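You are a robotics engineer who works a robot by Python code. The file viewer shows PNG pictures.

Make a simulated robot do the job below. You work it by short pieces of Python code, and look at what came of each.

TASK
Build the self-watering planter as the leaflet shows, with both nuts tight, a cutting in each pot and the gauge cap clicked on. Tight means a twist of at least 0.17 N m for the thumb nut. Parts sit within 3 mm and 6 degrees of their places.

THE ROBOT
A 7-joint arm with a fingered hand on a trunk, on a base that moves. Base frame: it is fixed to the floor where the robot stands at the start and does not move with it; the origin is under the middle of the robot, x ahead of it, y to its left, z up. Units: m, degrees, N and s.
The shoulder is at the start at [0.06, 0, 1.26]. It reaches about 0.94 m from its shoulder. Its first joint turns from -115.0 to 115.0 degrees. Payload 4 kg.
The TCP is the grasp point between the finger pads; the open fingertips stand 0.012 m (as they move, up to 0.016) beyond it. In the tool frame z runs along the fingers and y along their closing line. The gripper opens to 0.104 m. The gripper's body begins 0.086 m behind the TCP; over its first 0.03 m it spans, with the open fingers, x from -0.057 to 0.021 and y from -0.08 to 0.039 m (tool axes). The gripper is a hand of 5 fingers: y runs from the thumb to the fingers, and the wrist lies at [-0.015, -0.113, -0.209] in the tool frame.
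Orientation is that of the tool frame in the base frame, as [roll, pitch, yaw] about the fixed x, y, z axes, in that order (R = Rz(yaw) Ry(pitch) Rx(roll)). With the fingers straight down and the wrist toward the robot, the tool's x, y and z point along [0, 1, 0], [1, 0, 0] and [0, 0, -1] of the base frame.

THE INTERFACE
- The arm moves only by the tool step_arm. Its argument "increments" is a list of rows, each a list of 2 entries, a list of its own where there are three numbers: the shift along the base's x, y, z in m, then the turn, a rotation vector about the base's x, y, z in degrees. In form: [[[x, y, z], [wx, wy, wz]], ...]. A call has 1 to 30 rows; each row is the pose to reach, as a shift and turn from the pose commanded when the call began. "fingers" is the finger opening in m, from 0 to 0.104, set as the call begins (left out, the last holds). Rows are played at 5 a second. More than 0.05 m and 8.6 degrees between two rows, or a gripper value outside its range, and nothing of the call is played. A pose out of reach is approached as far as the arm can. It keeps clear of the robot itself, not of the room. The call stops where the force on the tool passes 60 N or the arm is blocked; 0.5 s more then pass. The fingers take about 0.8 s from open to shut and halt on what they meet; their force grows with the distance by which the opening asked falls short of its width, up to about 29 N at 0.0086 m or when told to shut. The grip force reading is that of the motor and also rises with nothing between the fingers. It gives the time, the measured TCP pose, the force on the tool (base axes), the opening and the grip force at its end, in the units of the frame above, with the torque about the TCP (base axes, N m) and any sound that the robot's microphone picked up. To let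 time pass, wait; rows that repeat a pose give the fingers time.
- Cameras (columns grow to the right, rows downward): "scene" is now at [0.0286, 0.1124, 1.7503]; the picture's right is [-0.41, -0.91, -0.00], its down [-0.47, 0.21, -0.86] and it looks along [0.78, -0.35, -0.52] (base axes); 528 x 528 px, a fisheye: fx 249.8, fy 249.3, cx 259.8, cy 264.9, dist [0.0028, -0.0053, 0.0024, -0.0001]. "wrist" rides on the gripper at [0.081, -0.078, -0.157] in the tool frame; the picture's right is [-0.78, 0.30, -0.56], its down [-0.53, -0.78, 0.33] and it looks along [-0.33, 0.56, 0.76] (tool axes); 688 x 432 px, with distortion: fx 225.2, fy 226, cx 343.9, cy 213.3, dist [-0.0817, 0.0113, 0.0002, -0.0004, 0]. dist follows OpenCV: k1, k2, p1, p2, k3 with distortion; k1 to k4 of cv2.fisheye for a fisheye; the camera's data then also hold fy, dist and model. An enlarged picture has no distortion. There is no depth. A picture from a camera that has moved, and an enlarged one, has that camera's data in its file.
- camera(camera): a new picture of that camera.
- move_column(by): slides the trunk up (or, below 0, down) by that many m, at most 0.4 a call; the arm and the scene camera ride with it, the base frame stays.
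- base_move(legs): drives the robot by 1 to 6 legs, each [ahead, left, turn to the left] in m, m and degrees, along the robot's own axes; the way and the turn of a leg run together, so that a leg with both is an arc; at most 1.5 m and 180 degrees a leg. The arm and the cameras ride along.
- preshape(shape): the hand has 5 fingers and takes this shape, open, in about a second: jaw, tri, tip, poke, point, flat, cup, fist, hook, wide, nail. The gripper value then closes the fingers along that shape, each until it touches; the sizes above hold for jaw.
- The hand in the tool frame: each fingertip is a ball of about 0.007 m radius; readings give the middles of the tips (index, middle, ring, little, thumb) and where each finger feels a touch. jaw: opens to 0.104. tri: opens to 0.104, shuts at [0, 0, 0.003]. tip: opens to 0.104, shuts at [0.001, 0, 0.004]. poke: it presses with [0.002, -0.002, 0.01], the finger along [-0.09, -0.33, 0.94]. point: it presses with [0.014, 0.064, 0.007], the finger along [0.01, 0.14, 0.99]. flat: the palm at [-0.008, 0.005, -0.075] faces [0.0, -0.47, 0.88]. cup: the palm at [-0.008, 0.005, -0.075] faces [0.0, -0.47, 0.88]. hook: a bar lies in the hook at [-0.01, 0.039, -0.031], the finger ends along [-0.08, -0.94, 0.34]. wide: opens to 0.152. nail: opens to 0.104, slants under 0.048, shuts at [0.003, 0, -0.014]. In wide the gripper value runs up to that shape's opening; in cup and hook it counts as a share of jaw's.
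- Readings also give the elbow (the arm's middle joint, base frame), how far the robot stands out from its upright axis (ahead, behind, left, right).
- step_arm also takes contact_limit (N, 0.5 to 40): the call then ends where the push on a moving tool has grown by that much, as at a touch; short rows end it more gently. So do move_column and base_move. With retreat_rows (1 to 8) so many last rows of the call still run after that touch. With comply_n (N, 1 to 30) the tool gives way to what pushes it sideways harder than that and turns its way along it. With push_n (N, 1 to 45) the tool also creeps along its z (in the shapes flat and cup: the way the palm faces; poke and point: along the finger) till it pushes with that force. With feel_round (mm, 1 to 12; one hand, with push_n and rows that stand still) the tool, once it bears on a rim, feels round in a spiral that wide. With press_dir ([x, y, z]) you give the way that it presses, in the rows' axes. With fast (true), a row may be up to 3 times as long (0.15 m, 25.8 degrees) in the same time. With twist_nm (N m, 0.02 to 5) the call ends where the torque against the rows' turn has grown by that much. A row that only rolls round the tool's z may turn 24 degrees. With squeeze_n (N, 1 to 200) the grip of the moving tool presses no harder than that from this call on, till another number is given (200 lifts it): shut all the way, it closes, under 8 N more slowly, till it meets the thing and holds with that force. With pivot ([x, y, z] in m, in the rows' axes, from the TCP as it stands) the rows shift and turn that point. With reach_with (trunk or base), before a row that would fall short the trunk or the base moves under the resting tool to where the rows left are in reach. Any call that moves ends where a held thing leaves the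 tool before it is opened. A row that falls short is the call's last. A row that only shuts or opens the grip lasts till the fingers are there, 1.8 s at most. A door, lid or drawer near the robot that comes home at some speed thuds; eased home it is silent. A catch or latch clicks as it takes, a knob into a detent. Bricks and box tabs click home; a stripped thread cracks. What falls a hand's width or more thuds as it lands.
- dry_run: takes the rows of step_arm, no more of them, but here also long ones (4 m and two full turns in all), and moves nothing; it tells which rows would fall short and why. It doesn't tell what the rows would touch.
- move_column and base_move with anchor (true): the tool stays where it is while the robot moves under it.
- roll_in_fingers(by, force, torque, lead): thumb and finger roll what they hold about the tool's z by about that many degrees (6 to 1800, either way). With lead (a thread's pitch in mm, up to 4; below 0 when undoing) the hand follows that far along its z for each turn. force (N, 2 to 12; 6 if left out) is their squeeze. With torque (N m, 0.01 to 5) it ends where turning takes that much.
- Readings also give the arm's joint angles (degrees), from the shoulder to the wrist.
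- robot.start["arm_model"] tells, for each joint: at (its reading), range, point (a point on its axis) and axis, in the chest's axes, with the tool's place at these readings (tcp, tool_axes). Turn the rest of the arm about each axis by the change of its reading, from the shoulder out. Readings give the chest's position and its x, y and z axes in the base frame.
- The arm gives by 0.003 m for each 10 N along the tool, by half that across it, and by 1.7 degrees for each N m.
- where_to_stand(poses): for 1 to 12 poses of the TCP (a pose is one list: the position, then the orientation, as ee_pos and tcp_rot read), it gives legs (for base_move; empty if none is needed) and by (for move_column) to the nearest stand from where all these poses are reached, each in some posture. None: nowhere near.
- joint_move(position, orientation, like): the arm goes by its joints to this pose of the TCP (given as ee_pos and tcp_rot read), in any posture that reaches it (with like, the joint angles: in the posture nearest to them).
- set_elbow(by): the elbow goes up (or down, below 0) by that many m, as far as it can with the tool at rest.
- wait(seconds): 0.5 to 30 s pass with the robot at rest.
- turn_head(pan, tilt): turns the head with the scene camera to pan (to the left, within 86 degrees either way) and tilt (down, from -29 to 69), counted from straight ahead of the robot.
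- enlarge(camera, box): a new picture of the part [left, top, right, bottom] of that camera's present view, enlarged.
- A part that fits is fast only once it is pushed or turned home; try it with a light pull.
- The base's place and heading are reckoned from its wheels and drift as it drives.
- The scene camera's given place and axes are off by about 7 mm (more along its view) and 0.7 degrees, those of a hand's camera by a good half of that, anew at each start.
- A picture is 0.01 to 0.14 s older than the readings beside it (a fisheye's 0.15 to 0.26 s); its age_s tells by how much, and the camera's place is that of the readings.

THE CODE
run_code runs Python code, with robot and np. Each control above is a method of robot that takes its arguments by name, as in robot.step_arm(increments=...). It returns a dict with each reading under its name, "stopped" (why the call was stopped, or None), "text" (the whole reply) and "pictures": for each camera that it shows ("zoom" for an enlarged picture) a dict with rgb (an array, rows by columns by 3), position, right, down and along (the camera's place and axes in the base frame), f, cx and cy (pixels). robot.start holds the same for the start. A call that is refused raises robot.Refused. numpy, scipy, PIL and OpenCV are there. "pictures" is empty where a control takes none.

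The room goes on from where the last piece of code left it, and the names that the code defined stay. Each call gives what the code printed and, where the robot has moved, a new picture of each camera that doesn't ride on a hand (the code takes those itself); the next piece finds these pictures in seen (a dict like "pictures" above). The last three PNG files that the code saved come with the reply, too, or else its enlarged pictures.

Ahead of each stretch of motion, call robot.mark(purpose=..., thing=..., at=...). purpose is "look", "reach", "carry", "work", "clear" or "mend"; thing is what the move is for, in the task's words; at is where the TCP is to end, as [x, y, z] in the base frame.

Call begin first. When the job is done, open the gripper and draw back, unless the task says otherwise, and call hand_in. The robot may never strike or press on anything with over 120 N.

Request:
begin()

```text
The code runs in /workdir/runs/start0.
time_s: 0.0
ee_pos: [0.189, -0.2771, 1.0097]
tcp_rot: [180.0, 0.0, 90.1]
contact_force: [0.6, -0.8, 0.2]
wrist_torque: [0.0, 0.01, -0.02]
grip_width: 0.1037
grip_force: 0.0
shape: jaw
fingertips: [[0.0057, 0.0583, 0.0032], [-0.0117, 0.0587, 0.0035], [-0.0274, 0.0594, -0.0002], [-0.0428, 0.0571, -0.0192], [0.0001, -0.0586, 0.0015]]
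joint angles: [101.9, 33.9, 16.4, 130.4, -116.9, -31.7, 32.9]
elbow: [0.0198, -0.1905, 1.5529]
trunk travel left (down, up): [-0.84, 0.15]
robot x, y, heading: [-0.0036, -0.0013, -0.2]
stands out: [0.276, 0.276, 0.276, 0.348]
chest position: [-0.0005, -0.0008, 1.2603]
chest axes: [[1.0, 0.0, 0.0], [0.0, 1.0, 0.0006], [0.0, -0.0006, 1.0]]
head pan, tilt: [-23.9, 31.1]
at 0 s; pictures: scene
```

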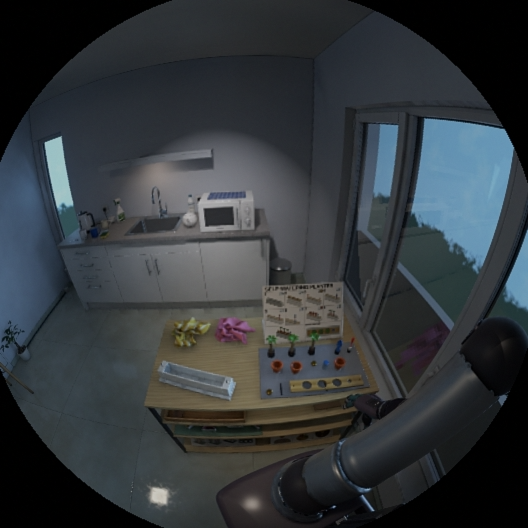

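```python
from PIL import Image
import numpy as np
print(robot.start.keys())
print(robot.start['text'])
def save(p,name): Image.fromarray(p['rgb']).save(name)
def zoom(cam,box,name=None):
    r=robot.enlarge(camera=cam,box=box)
    p=r['pictures']['zoom']
    if name: save(p,name)
    return p
z1=zoom('scene',[255,275,350,350],'leaf.png')
z2=zoom('scene',[250,325,375,410],'mat.png')
z3=zoom('scene',[145,340,255,420],'trough.png')
for p in (z1,z2,z3): print({k:(v if k!='rgb' else v.shape) for k,v in p.items()})
print(robot.start['arm_model'])
```

```text
dict_keys(['stopped', 'text', 'time_s', 'ee_pos', 'tcp_rot', 'contact_force', 'wrist_torque', 'grip_width', 'grip_force', 'shape', 'fingertips', 'joint angles', 'elbow', 'trunk travel left (down, up)', 'robot x, y, heading', 'stands out', 'chest position', 'chest axes', 'head pan, tilt', 'pictures', 'arm_model'])
time_s: 0.0
ee_pos: [0.189, -0.2771, 1.0097]
tcp_rot: [180.0, 0.0, 90.1]
contact_force: [0.6, -0.8, 0.2]
wrist_torque: [0.0, 0.01, -0.02]
grip_width: 0.1037
grip_force: 0.0
shape: jaw
fingertips: [[0.0057, 0.0583, 0.0032], [-0.0117, 0.0587, 0.0035], [-0.0274, 0.0594, -0.0002], [-0.0428, 0.0571, -0.0192], [0.0001, -0.0586, 0.0015]]
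joint angles: [101.9, 33.9, 16.4, 130.4, -116.9, -31.7, 32.9]
elbow: [0.0198, -0.1905, 1.5529]
trunk travel left (down, up): [-0.84, 0.15]
robot x, y, heading: [-0.0036, -0.0013, -0.2]
stands out: [0.276, 0.276, 0.276, 0.348]
chest position: [-0.0005, -0.0008, 1.2603]
chest axes: [[1.0, 0.0, 0.0], [0.0, 1.0, 0.0006], [0.0, -0.0006, 1.0]]
head pan, tilt: [-23.9, 31.1]
{'position': array([0.0286, 0.1124, 1.7503]), 'right': array([-4.057e-01, -9.140e-01, -5.000e-04]), 'down': array([-0.4721,  0.21  , -0.8562]), 'along': array([ 0.7826, -0.3471, -0.5167]), 'f': 1276.0, 'cx': 25.1, 'cy': 0.5, 'age_s': 0.234, 'rgb': (528, 528, 3)}
{'position': array([0.0286, 0.1124, 1.7503]), 'right': array([-4.057e-01, -9.140e-01, -5.000e-04]), 'down': array([-0.4721,  0.21  , -0.8562]), 'along': array([ 0.7826, -0.3471, -0.5167]), 'f': 860.4, 'cx': 37.9, 'cy': -151.1, 'age_s': 0.234, 'rgb': (528, 528, 3)}
{'position': array([0.0286, 0.1124, 1.7503]), 'right': array([-4.057e-01, -9.140e-01, -5.000e-04]), 'down': array([-0.4721,  0.21  , -0.8562]), 'along': array([ 0.7826, -0.3471, -0.5167]), 'f': 942.7, 'cx': 546.5, 'cy': -252.6, 'age_s': 0.234, 'rgb': (528, 528, 3)}
{'at': [101.93, 33.85, 16.38, 130.37, -116.95, -31.7, 32.86], 'range': [[-112.0, 112.0], [-18.0, 155.0], [-147.0, 147.0], [2.0, 152.0], [-164.0, 164.0], [-115.0, 115.0], [-172.0, 172.0]], 'point': [[0.06, 0.0007, -0.0999], [0.06, 0.0007, 0.0001], [0.0479, -0.0565, 0.0873], [0.0197, -0.1899, 0.2909], [0.0376, -0.2219, 0.1851], [0.0755, -0.2899, -0.0398], [0.1176, -0.2899, -0.0958]], 'axis': [[0.0, -0.0006, -1.0], [0.9784, -0.2067, 0.0001], [-0.1152, -0.5445, 0.8308], [0.9871, 0.0309, 0.1571], [0.1593, -0.2858, -0.9449], [-0.4334, 0.8398, -0.3271], [0.6016, -0.0006, -0.7988]], 'slides': [False, False, False, False, False, False, False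], 'tcp': [0.1889, -0.2751, -0.2491], 'tool_axes': [[0.0, 1.0, -0.0008], [1.0, 0.0, -0.0002], [-0.0002, -0.0008, -1.0]]}
at 0 s; pictures: leaf.png, mat.png, trough.png
```

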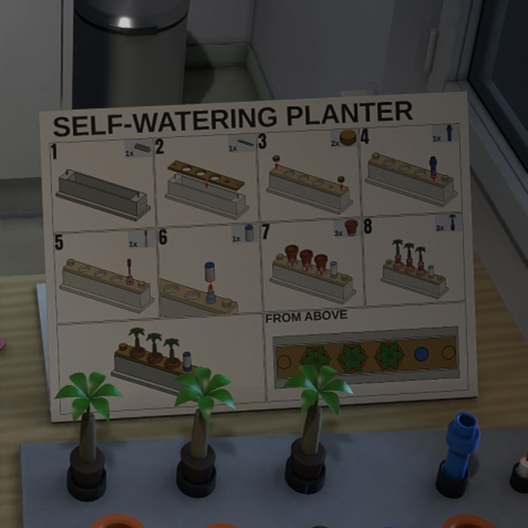

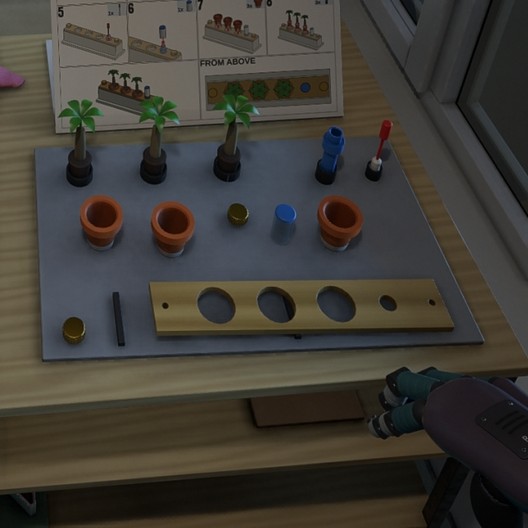

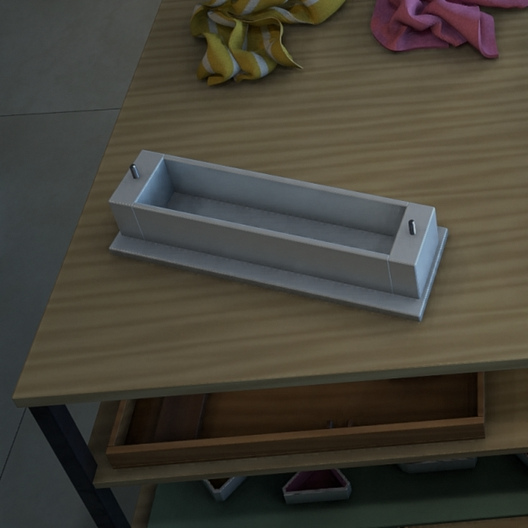

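```python
def up(p,name,s=2,gain=1.6):
    a=np.clip(p['rgb'].astype(float)*gain,0,255).astype(np.uint8)
    Image.fromarray(a).resize((a.shape[1]*s,a.shape[0]*s),Image.BICUBIC).save(name)
up(zoom('scene',[262,288,306,332]),'a.png')
up(zoom('scene',[300,285,346,331]),'b.png')
up(zoom('scene',[300,305,346,345]),'c.png')
```

```text
at 0 s; pictures: a.png, b.png, c.png
```

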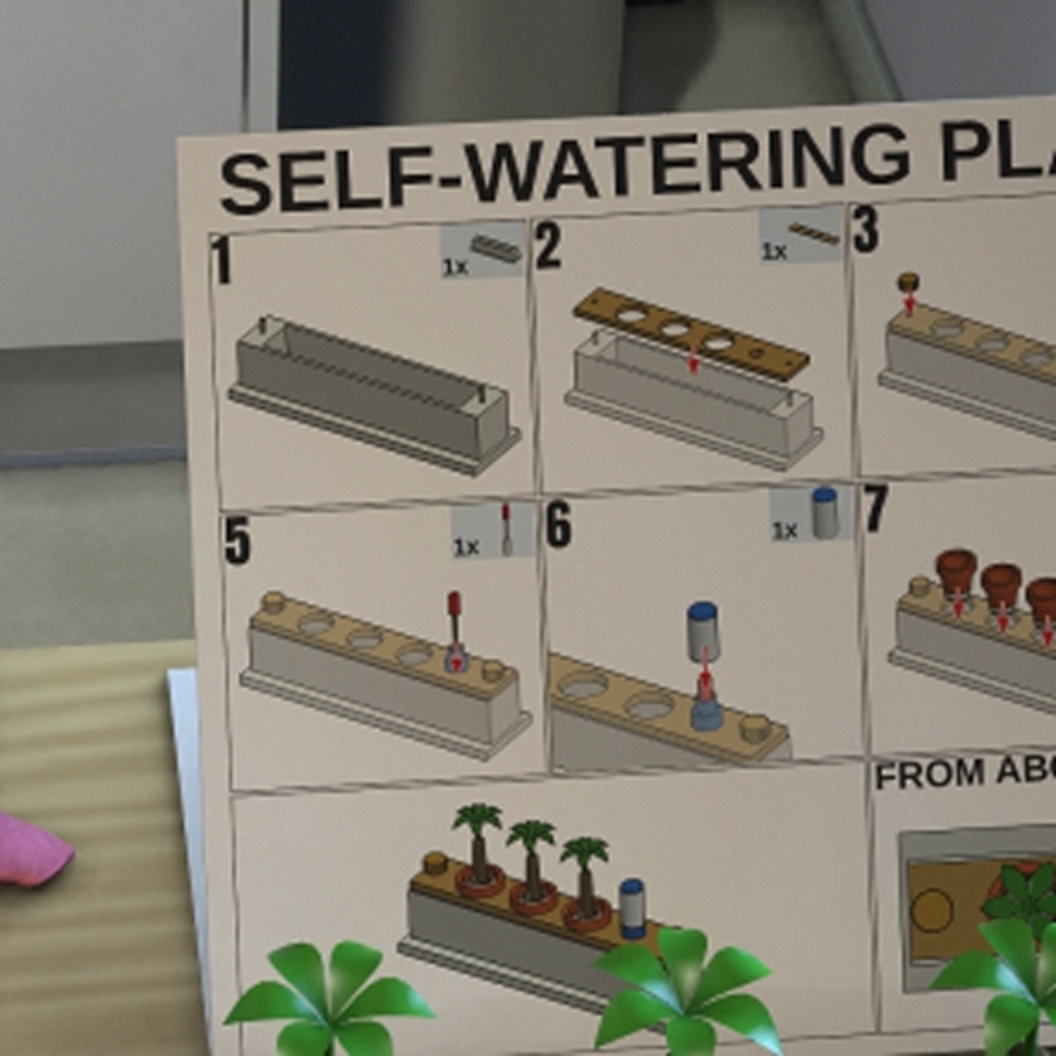

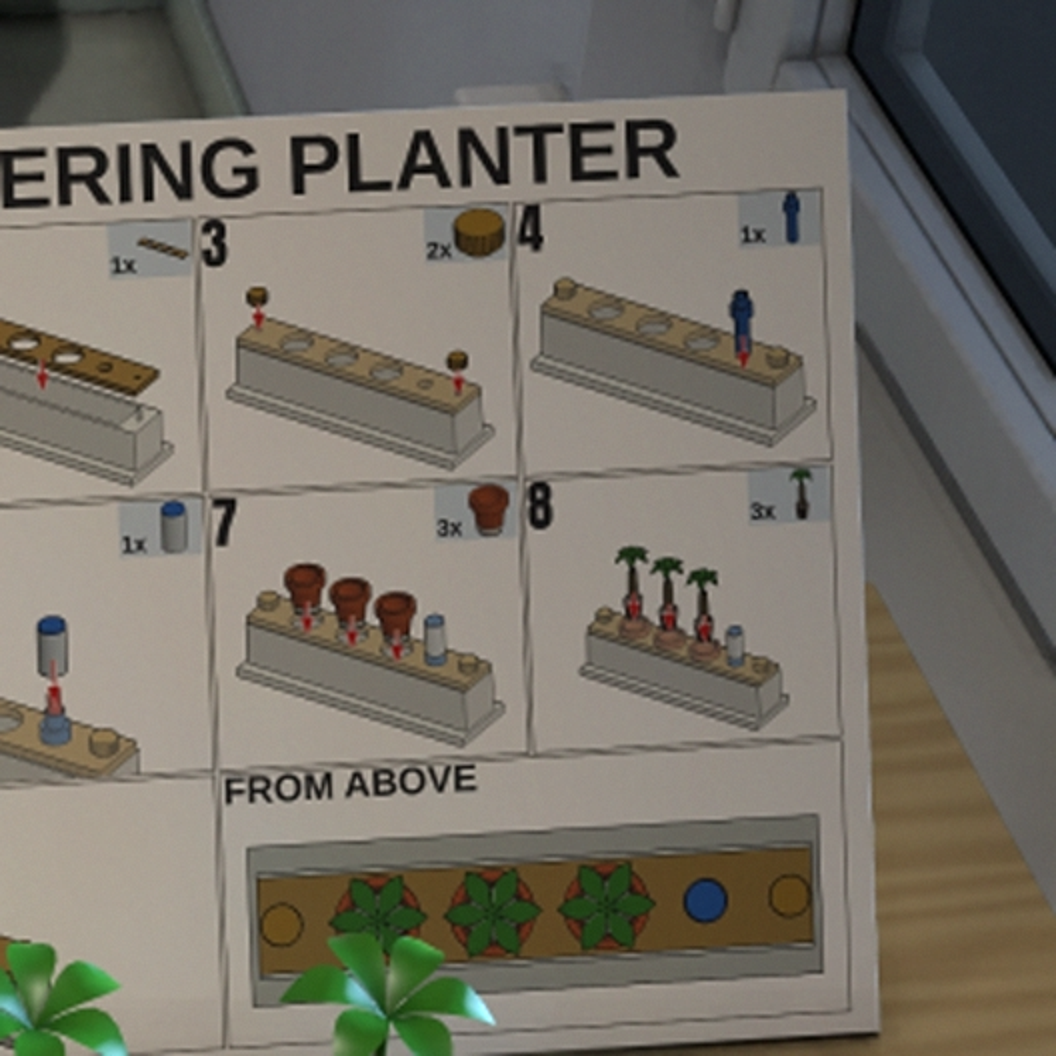

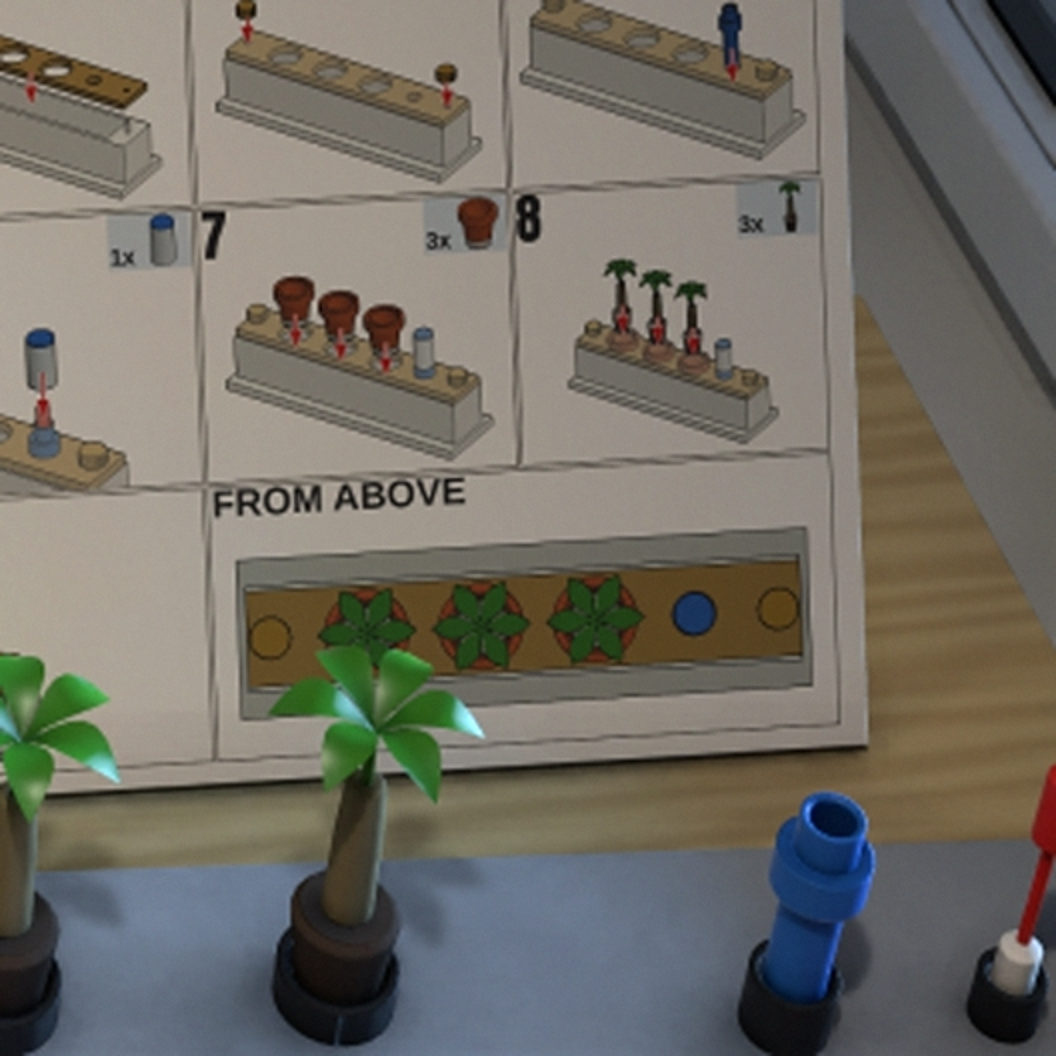

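```python
A=zoom('scene',[258,352,312,402]); up(A,'a.png')
B=zoom('scene',[315,330,370,385]); up(B,'b.png')
C=zoom('scene',[285,355,370,400]); up(C,'c.png')
```

```text
at 0 s; pictures: a.png, b.png, c.png
```

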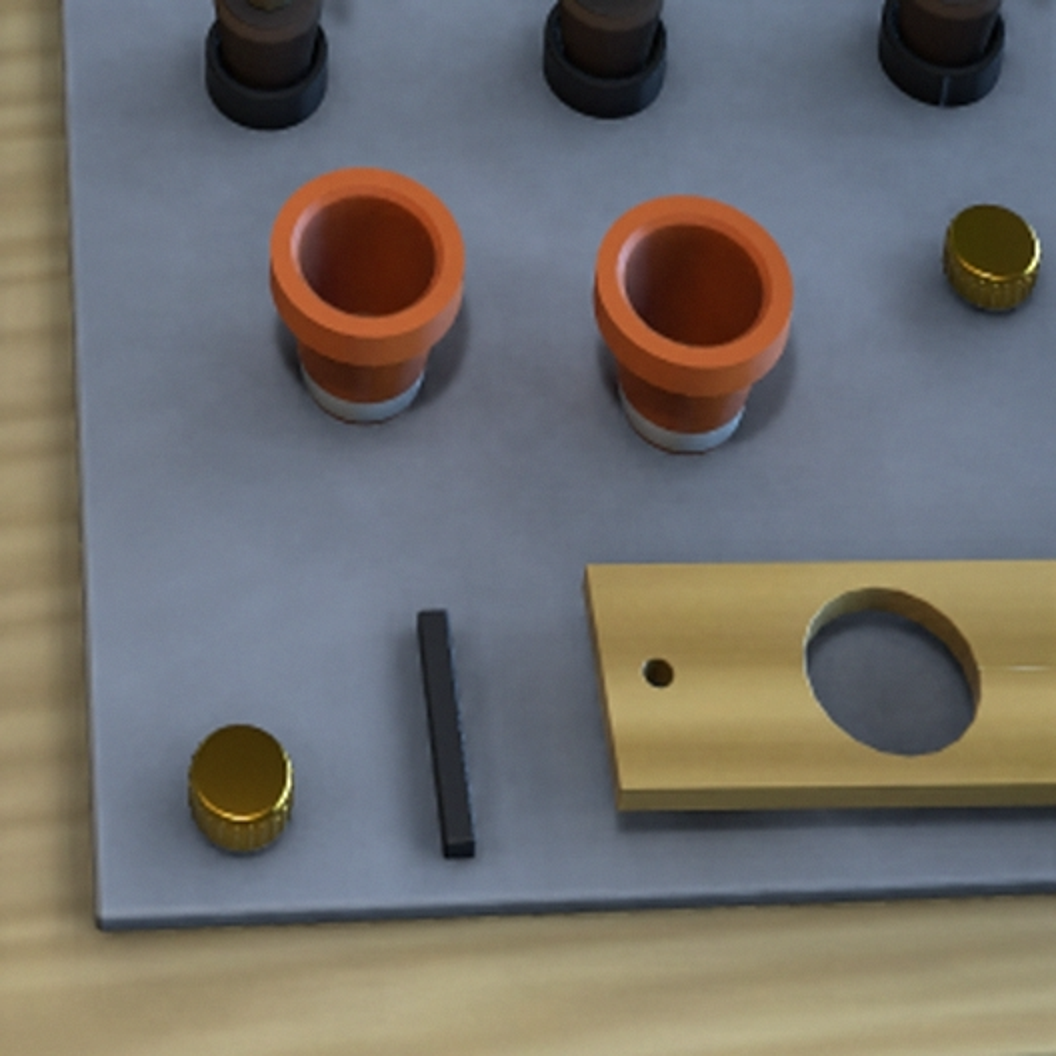

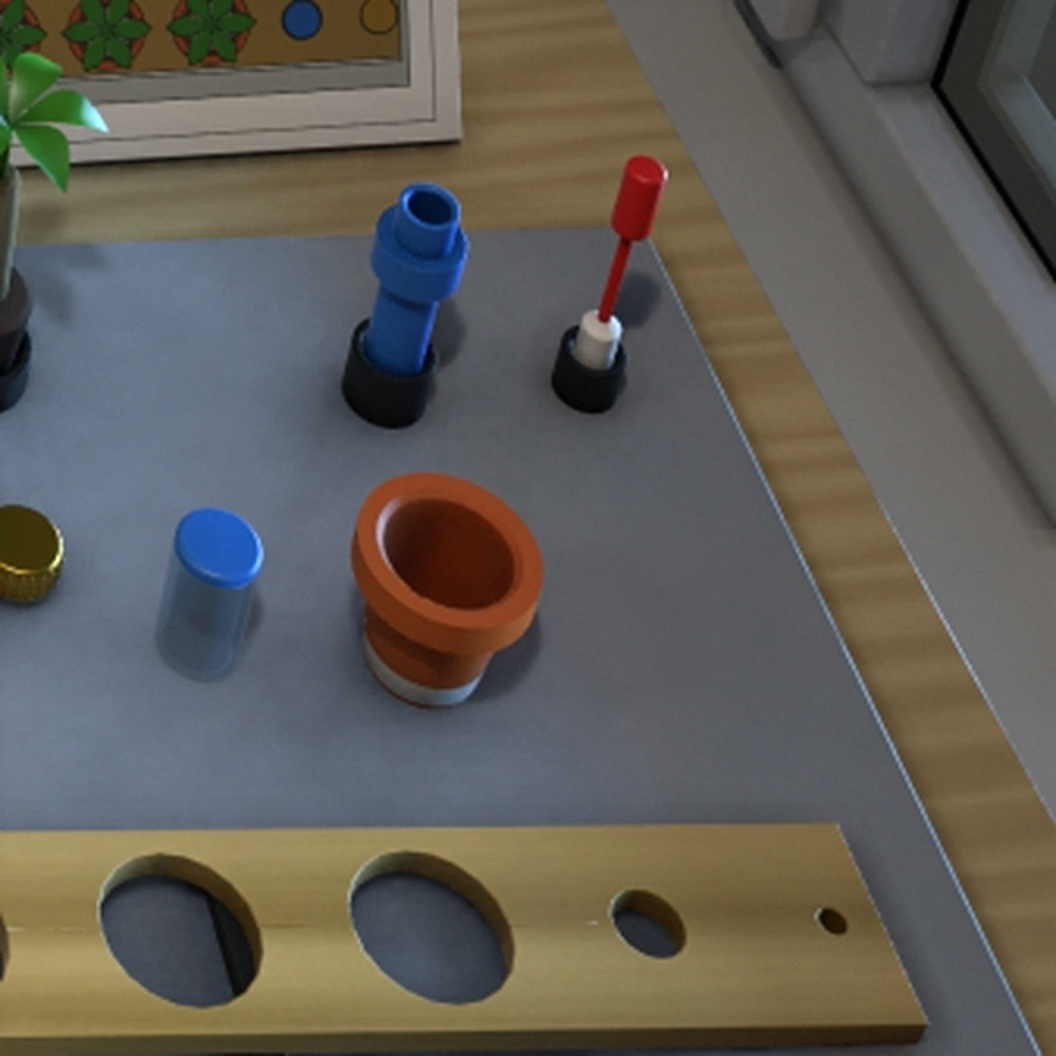

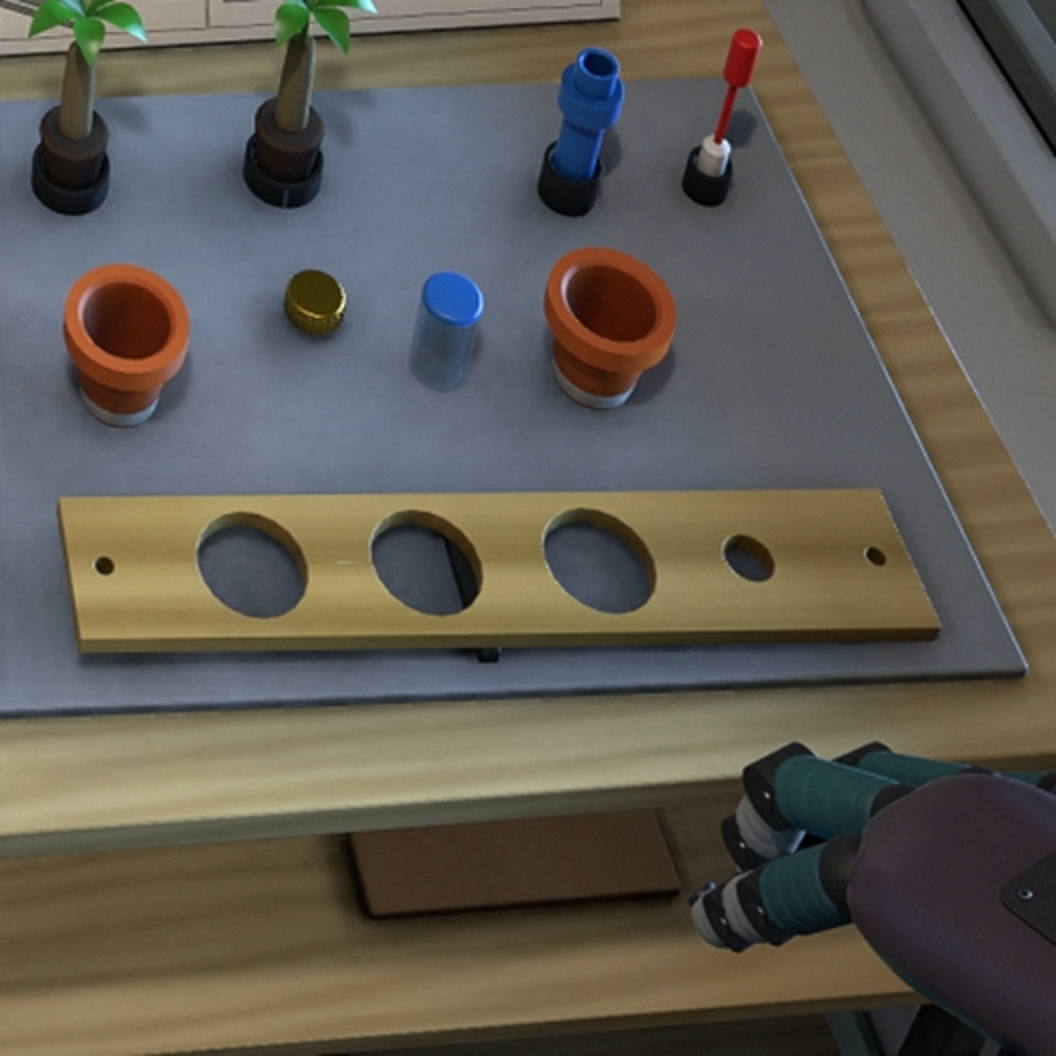

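```python
r=robot.camera(camera='wrist'); W0=r['pictures']['wrist']; print({k:(v if k!='rgb' else v.shape) for k,v in W0.items()})
up(W0,'a.png',2,1.3)
S0=robot.start['pictures']['scene']; print({k:(v if k!='rgb' else v.shape) for k,v in S0.items()})
up(S0,'b.png',2,1.5)
```

```text
{'position': array([ 0.1117, -0.1951,  1.1658]), 'right': array([ 0.2959, -0.7757,  0.5573]), 'down': array([-0.7766, -0.5351, -0.3325]), 'along': array([ 0.5561, -0.3345, -0.7608]), 'f': 225.2, 'cx': 343.9, 'cy': 213.3, 'fy': 226.0, 'dist': array([-0.0817,  0.0113,  0.0002, -0.0004,  0.    ]), 'model': 'radial', 'age_s': 0.054, 'rgb': (432, 688, 3)}
{'position': array([0.0286, 0.1124, 1.7503]), 'right': array([-4.057e-01, -9.140e-01, -5.000e-04]), 'down': array([-0.4721,  0.21  , -0.8562]), 'along': array([ 0.7826, -0.3471, -0.5167]), 'f': 249.8, 'cx': 259.8, 'cy': 264.9, 'fy': 249.3, 'dist': array([ 0.0028, -0.0053,  0.0024, -0.0001]), 'model': 'fisheye', 'age_s': 0.234, 'rgb': (528, 528, 3)}
at 0 s; pictures: a.png, b.png
```

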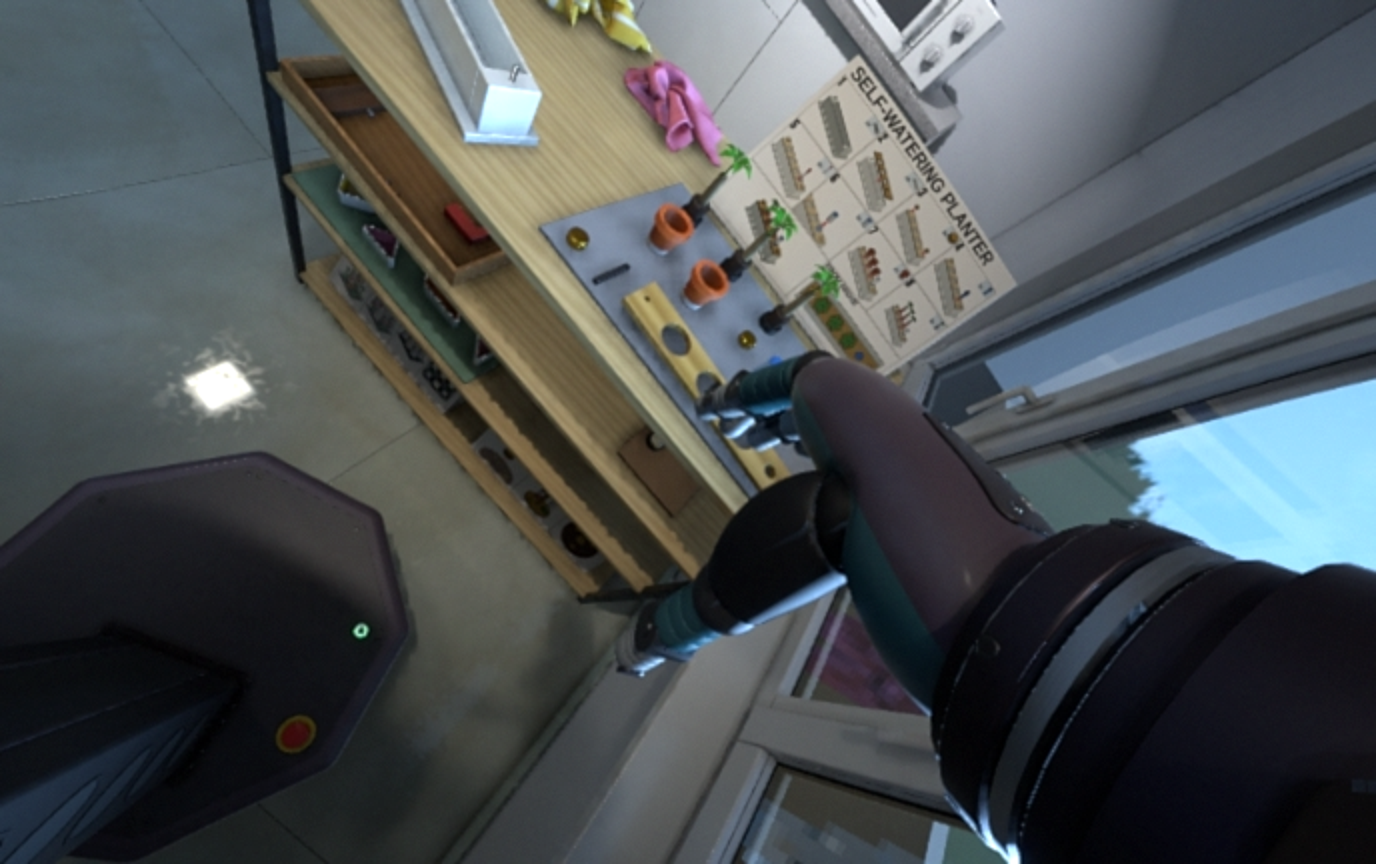

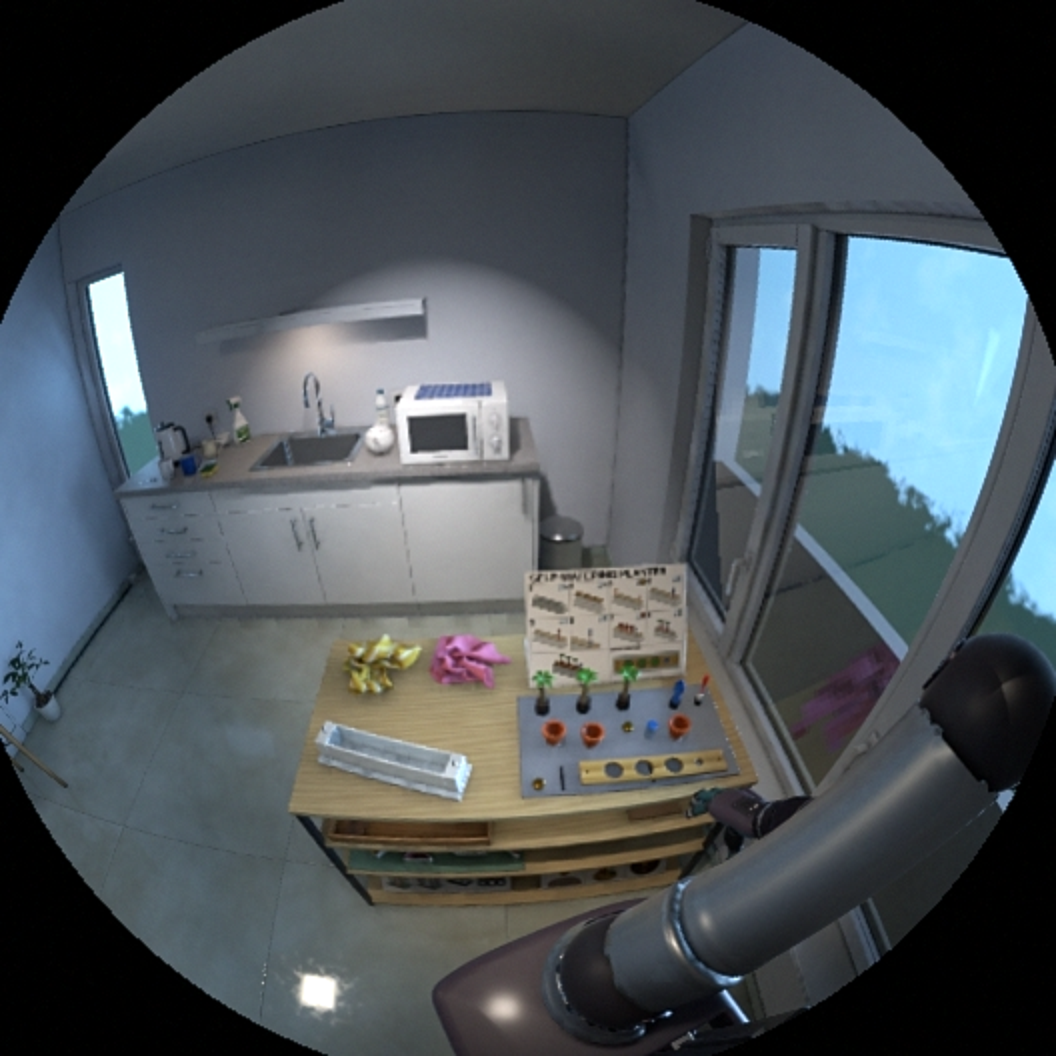

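```python
import cv2, pickle
from scipy.spatial.transform import Rotation as Rot
def ray(p,u,v):
    if 'model' in p and p.get('dist') is not None:
        K=np.array([[p['f'],0,p['cx']],[0,p['fy'],p['cy']],[0,0,1.]])
        pt=np.array([[[u,v]]],float)
        if p['model']=='fisheye': x,y=cv2.fisheye.undistortPoints(pt,K,np.array(p['dist'],float))[0,0]
        else: x,y=cv2.undistortPointsIter(pt,K,np.array(p['dist'],float),None,None,(3,100,1e-9))[0,0]
    else:
        x=(u-p['cx'])/p['f']; y=(v-p['cy'])/p['f']
    d=x*p['right']+y*p['down']+p['along']
    return np.array(p['position'],float),d/np.linalg.norm(d)
def ray2(p,u,v,s=2): return ray(p,(u+.5)/s-.5,(v+.5)/s-.5)
def tri(rays):
    A=np.zeros((3,3));b=np.zeros(3)
    for o,d in rays:
        M=np.eye(3)-np.outer(d,d);A+=M;b+=M@o
    x=np.linalg.solve(A,b)
    return x,[float(np.linalg.norm((np.eye(3)-np.outer(d,d))@(x-o))) for o,d in rays]
def onz(r,z):
    o,d=r; return o+d*(z-o[2])/d[2]
def proj(p,X):
    X=np.atleast_2d(X)-p['position']
    c=np.stack([X@p['right'],X@p['down'],X@p['along']],1)
    if 'model' in p:
        K=np.array([[p['f'],0,p['cx']],[0,p['fy'],p['cy']],[0,0,1.]])
        if p['model']=='fisheye': return cv2.fisheye.projectPoints(c[:,None,:],np.zeros(3),np.zeros(3),K,np.array(p['dist'],float))[0][:,0]
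        return cv2.projectPoints(c,np.zeros(3),np.zeros(3),K,np.array(p['dist'],float))[0][:,0]
    return np.stack([p['cx']+p['f']*c[:,0]/c[:,2],p['cy']+p['f']*c[:,1]/c[:,2]],1)
np.set_printoptions(precision=4,suppress=True,linewidth=160)
WA=zoom('wrist',[262,80,402,220]); up(WA,'a.png',2,1.3)
WB=zoom('wrist',[190,0,300,85]); up(WB,'b.png',2,1.0)
T=zoom('scene',[200,365,245,405]); up(T,'c.png',2,1.3)
for p in (WA,WB,T): print(p['rgb'].shape,p['f'],p['cx'],p['cy'])
```

```text
(433, 688, 3) 672.7 381.2 413.0
(433, 688, 3) 919.6 787.5 971.2
(528, 528, 3) 1969.7 595.5 -788.6
at 0 s; pictures: a.png, b.png, c.png
```

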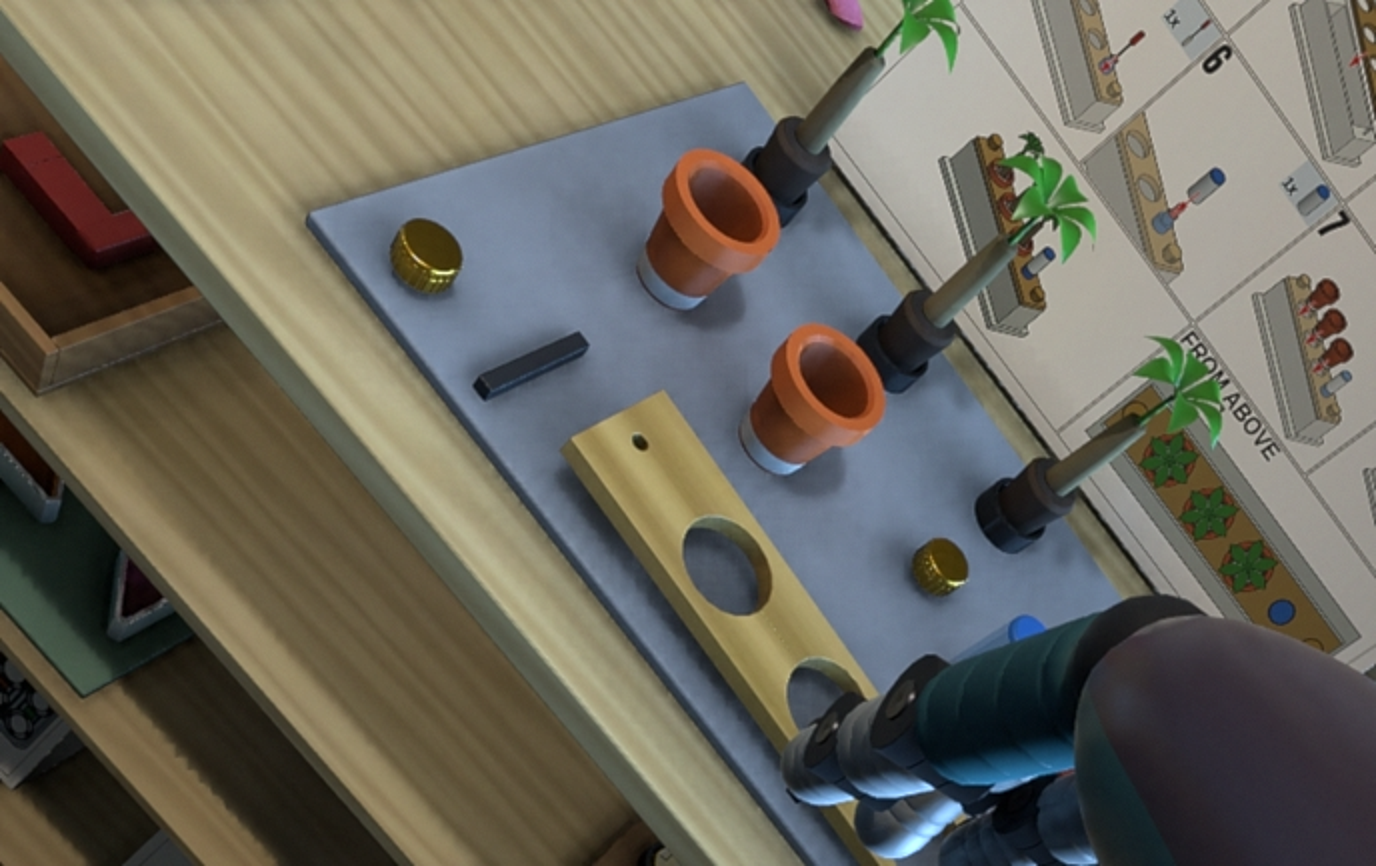

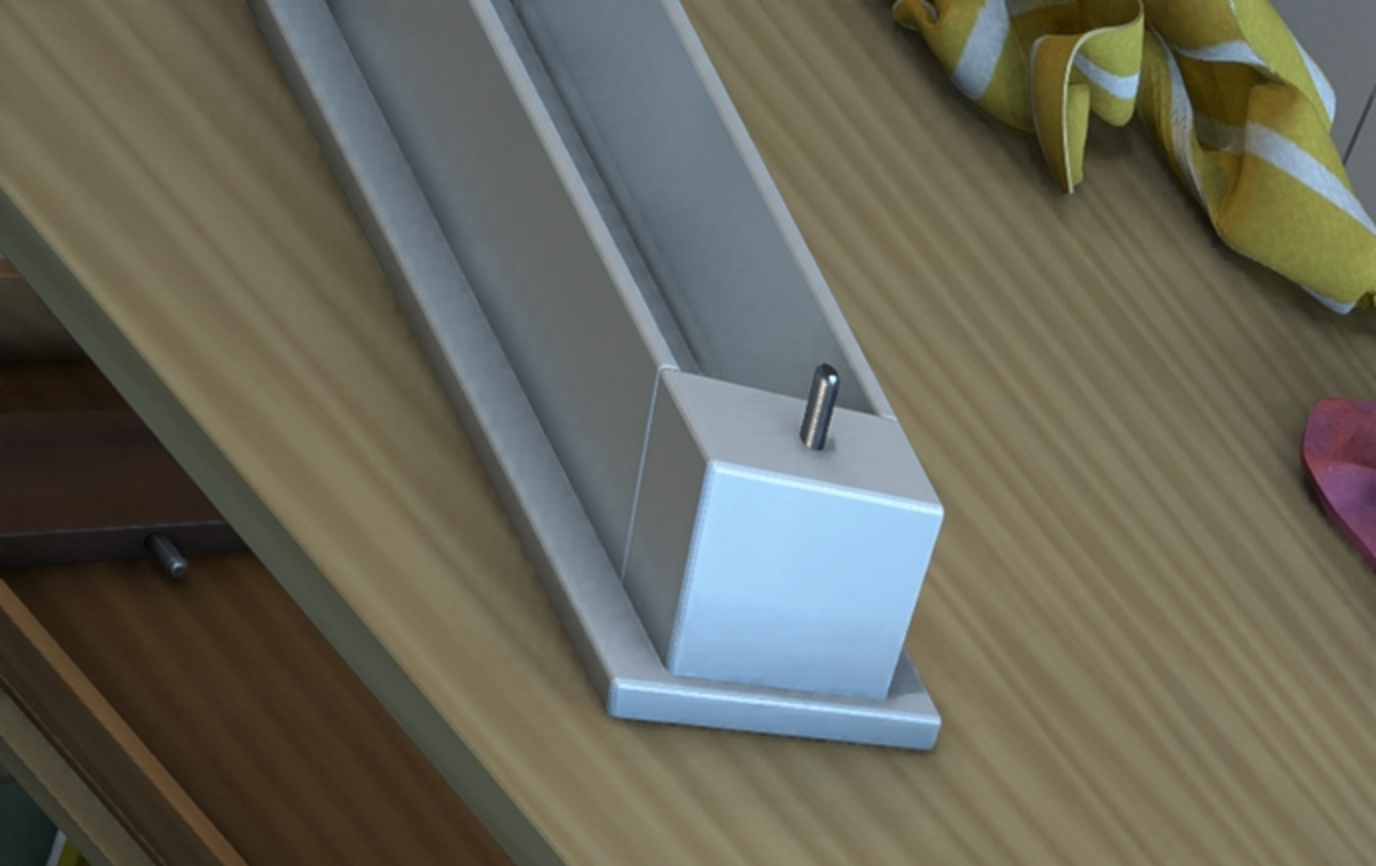

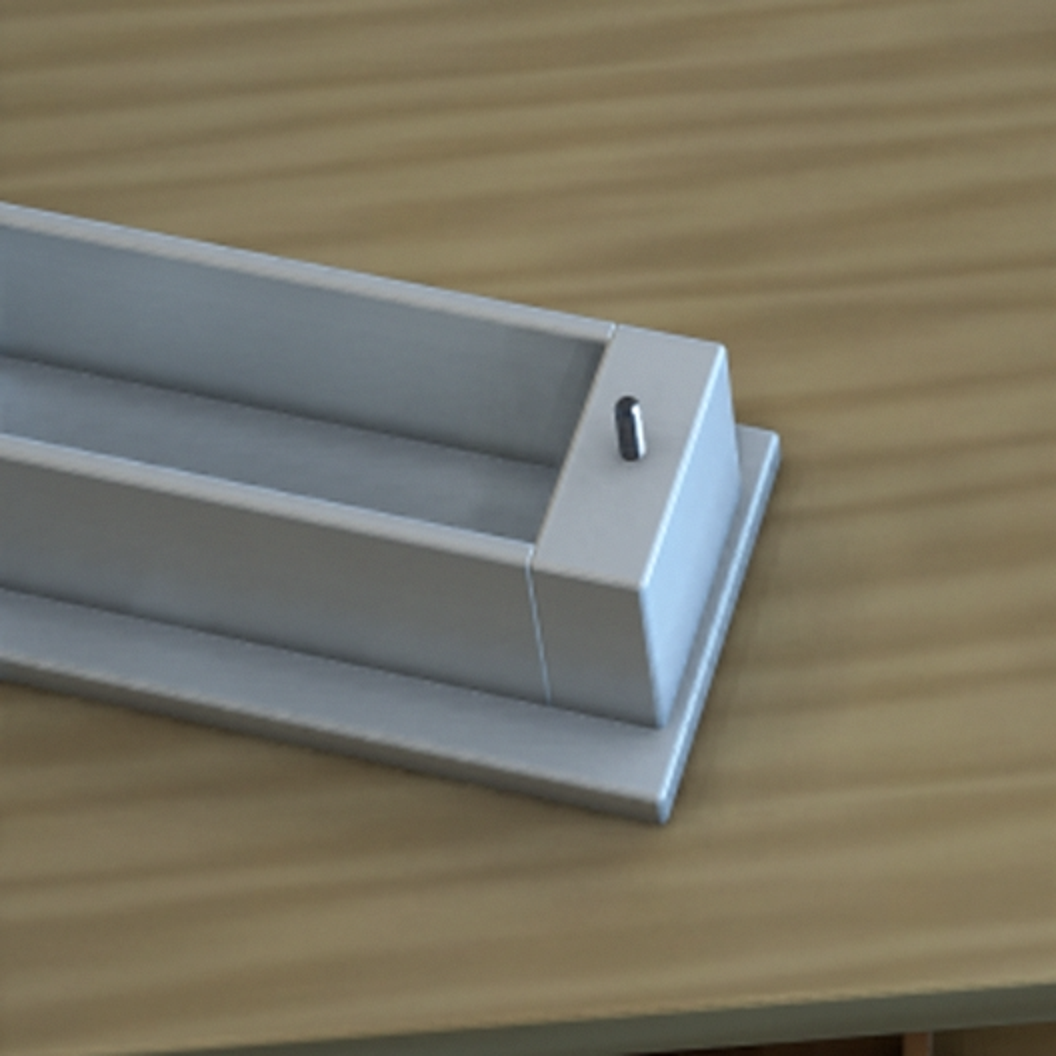

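```python
pairs={
'mat_nl':((A,98,918),(WA,308,215)),
'deck_fl':((A,587,565),(WA,665,391)),
'deck_nl':((A,619,790),(WA,570,439)),
'deck_hole':((A,658,673),(WA,640,442)),
'nut1':((A,241,772),(WA,430,246)),
'nut2':((A,993,241),(WA,947,561)),
'pot1':((A,367,253),(WA,728,200)),
'pot2':((A,694,283),(WA,836,378)),
'stud_top':((T,627,403),(WB,826,370)),
'tr_nr':((T,642,588),(WB,710,462)),
'tr_fr':((T,724,346),(WB,942,510)),
'fl_nr':((T,664,802),(WB,614,680)),
'fl_fr':((T,779,434),(WB,940,719)),
}
P0={}
for k,v in pairs.items():
    x,e=tri([ray2(*a) for a in v]);P0[k]=x;print(k,x,np.round(e,4))
```

```text
mat_nl [ 0.5109 -0.1081  0.7688] [0.0032 0.0032]
deck_fl [ 0.5221 -0.2488  0.8026] [0.0013 0.0013]
deck_nl [ 0.4695 -0.2272  0.8027] [0.0019 0.0019]
deck_hole [ 0.4895 -0.2498  0.8042] [0.0013 0.0013]
nut1 [ 0.5179 -0.1495  0.7888] [0.0021 0.0021]
nut2 [ 0.5605 -0.3976  0.7964] [0.0022 0.0022]
pot1 [ 0.6098 -0.2302  0.8258] [0.0007 0.0007]
pot2 [ 0.5649 -0.3034  0.8279] [0.0002 0.0002]
stud_top [0.6064 0.0049 0.8472] [0.0026 0.0026]
tr_nr [0.5732 0.0125 0.8283] [0.0035 0.0035]
tr_fr [ 0.6227 -0.024   0.8289] [0.0028 0.0028]
fl_nr [0.5552 0.0168 0.7708] [0.0041 0.0041]
fl_fr [ 0.6301 -0.0378  0.7723] [0.003 0.003]
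at 0 s; pictures: none, as the robot has not moved
```

```python
T2=zoom('scene',[152,350,197,395]); up(T2,'a.png',2,1.3)
Cu=zoom('scene',[260,325,325,365]); up(Cu,'b.png',2,1.6)
zm=0.772
pts={'deck_fr':(C,880,490,0.783),'deck_nr':(C,939,628,0.783),'deck_holeR':(C,874,556,0.784),'deck_gh':(C,749,557,0.787),
'd_h1':(C,252,564,0.80),'d_h2':(C,426,562,0.795),'d_h3':(C,599,560,0.791),
'mat_nr':(C,1027,668,zm),'mat_fr':(B,648,226,zm),'batten2':(C,489,661,zm),'batten1':(A,459,857,zm),'batten1f':(A,432,611,zm+.008),
'pot3':(B,447,549,0.828),'cap_base':(B,199,640,zm),'tube_base':(B,388,388,zm),'float_base':(B,588,380,zm),
'cut1':(A,267,80,zm),'cut2':(A,605,68,zm),'cut3':(A,942,58,zm)}
for k,(p,u,v,z) in pts.items():
    P0[k]=onz(ray2(p,u,v),z);print(k,P0[k])
for k,(u,v) in {'tab_nl':(289,808),'tab_nr':(760,783),'tab_fl':(334,642),'leaf_bl':(529,688),'leaf_br':(686,678)}.items():
    P0[k]=onz(ray2(S0,u,v),0.768);print(k,P0[k])
def hgt(r,xy):
    o,d=r; t=((np.array(xy[:2])-o[:2])@d[:2])/(d[:2]@d[:2]); return o+t*d
print('cap top',hgt(ray2(B,219,545),P0['cap_base']))
print('tube top',hgt(ray2(B,431,206),P0['tube_base']))
print('float top',hgt(ray2(B,646,168),P0['float_base']))
print('leaf top', hgt(ray2(S0,526,570),P0['leaf_bl']+[0.08,-0.03,0]))
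```

```text
deck_fr [ 0.3974 -0.565   0.783 ]
deck_nr [ 0.3449 -0.5423  0.783 ]
deck_holeR [ 0.3769 -0.5407  0.784 ]
deck_gh [ 0.3957 -0.4927  0.787 ]
d_h1 [ 0.468  -0.3038  0.8   ]
d_h2 [ 0.443  -0.3693  0.795 ]
d_h3 [ 0.4175 -0.4347  0.791 ]
mat_nr [ 0.3228 -0.5689  0.772 ]
mat_fr [ 0.5888 -0.6774  0.772 ]
batten2 [ 0.4103 -0.3786  0.772 ]
batten1 [ 0.4842 -0.192   0.772 ]
batten1f [ 0.5384 -0.2133  0.78  ]
pot3 [ 0.4902 -0.4943  0.828 ]
cap_base [ 0.5238 -0.4418  0.772 ]
tube_base [ 0.5726 -0.5539  0.772 ]
float_base [ 0.5488 -0.6149  0.772 ]
cut1 [ 0.7067 -0.2494  0.772 ]
cut2 [ 0.6699 -0.3426  0.772 ]
cut3 [ 0.6324 -0.4357  0.772 ]
tab_nl [0.6463 0.3912 0.768 ]
tab_nr [ 0.2757 -0.5938  0.768 ]
tab_fl [1.1603 0.2032 0.768 ]
leaf_bl [ 0.7936 -0.2515  0.768 ]
leaf_br [ 0.6371 -0.642   0.768 ]
cap top [ 0.5242 -0.4415  0.8165]
tube top [ 0.5736 -0.5531  0.8568]
float top [ 0.5502 -0.6139  0.8699]
leaf top [ 0.8753 -0.2779  1.081 ]
at 0 s; pictures: a.png, b.png
```

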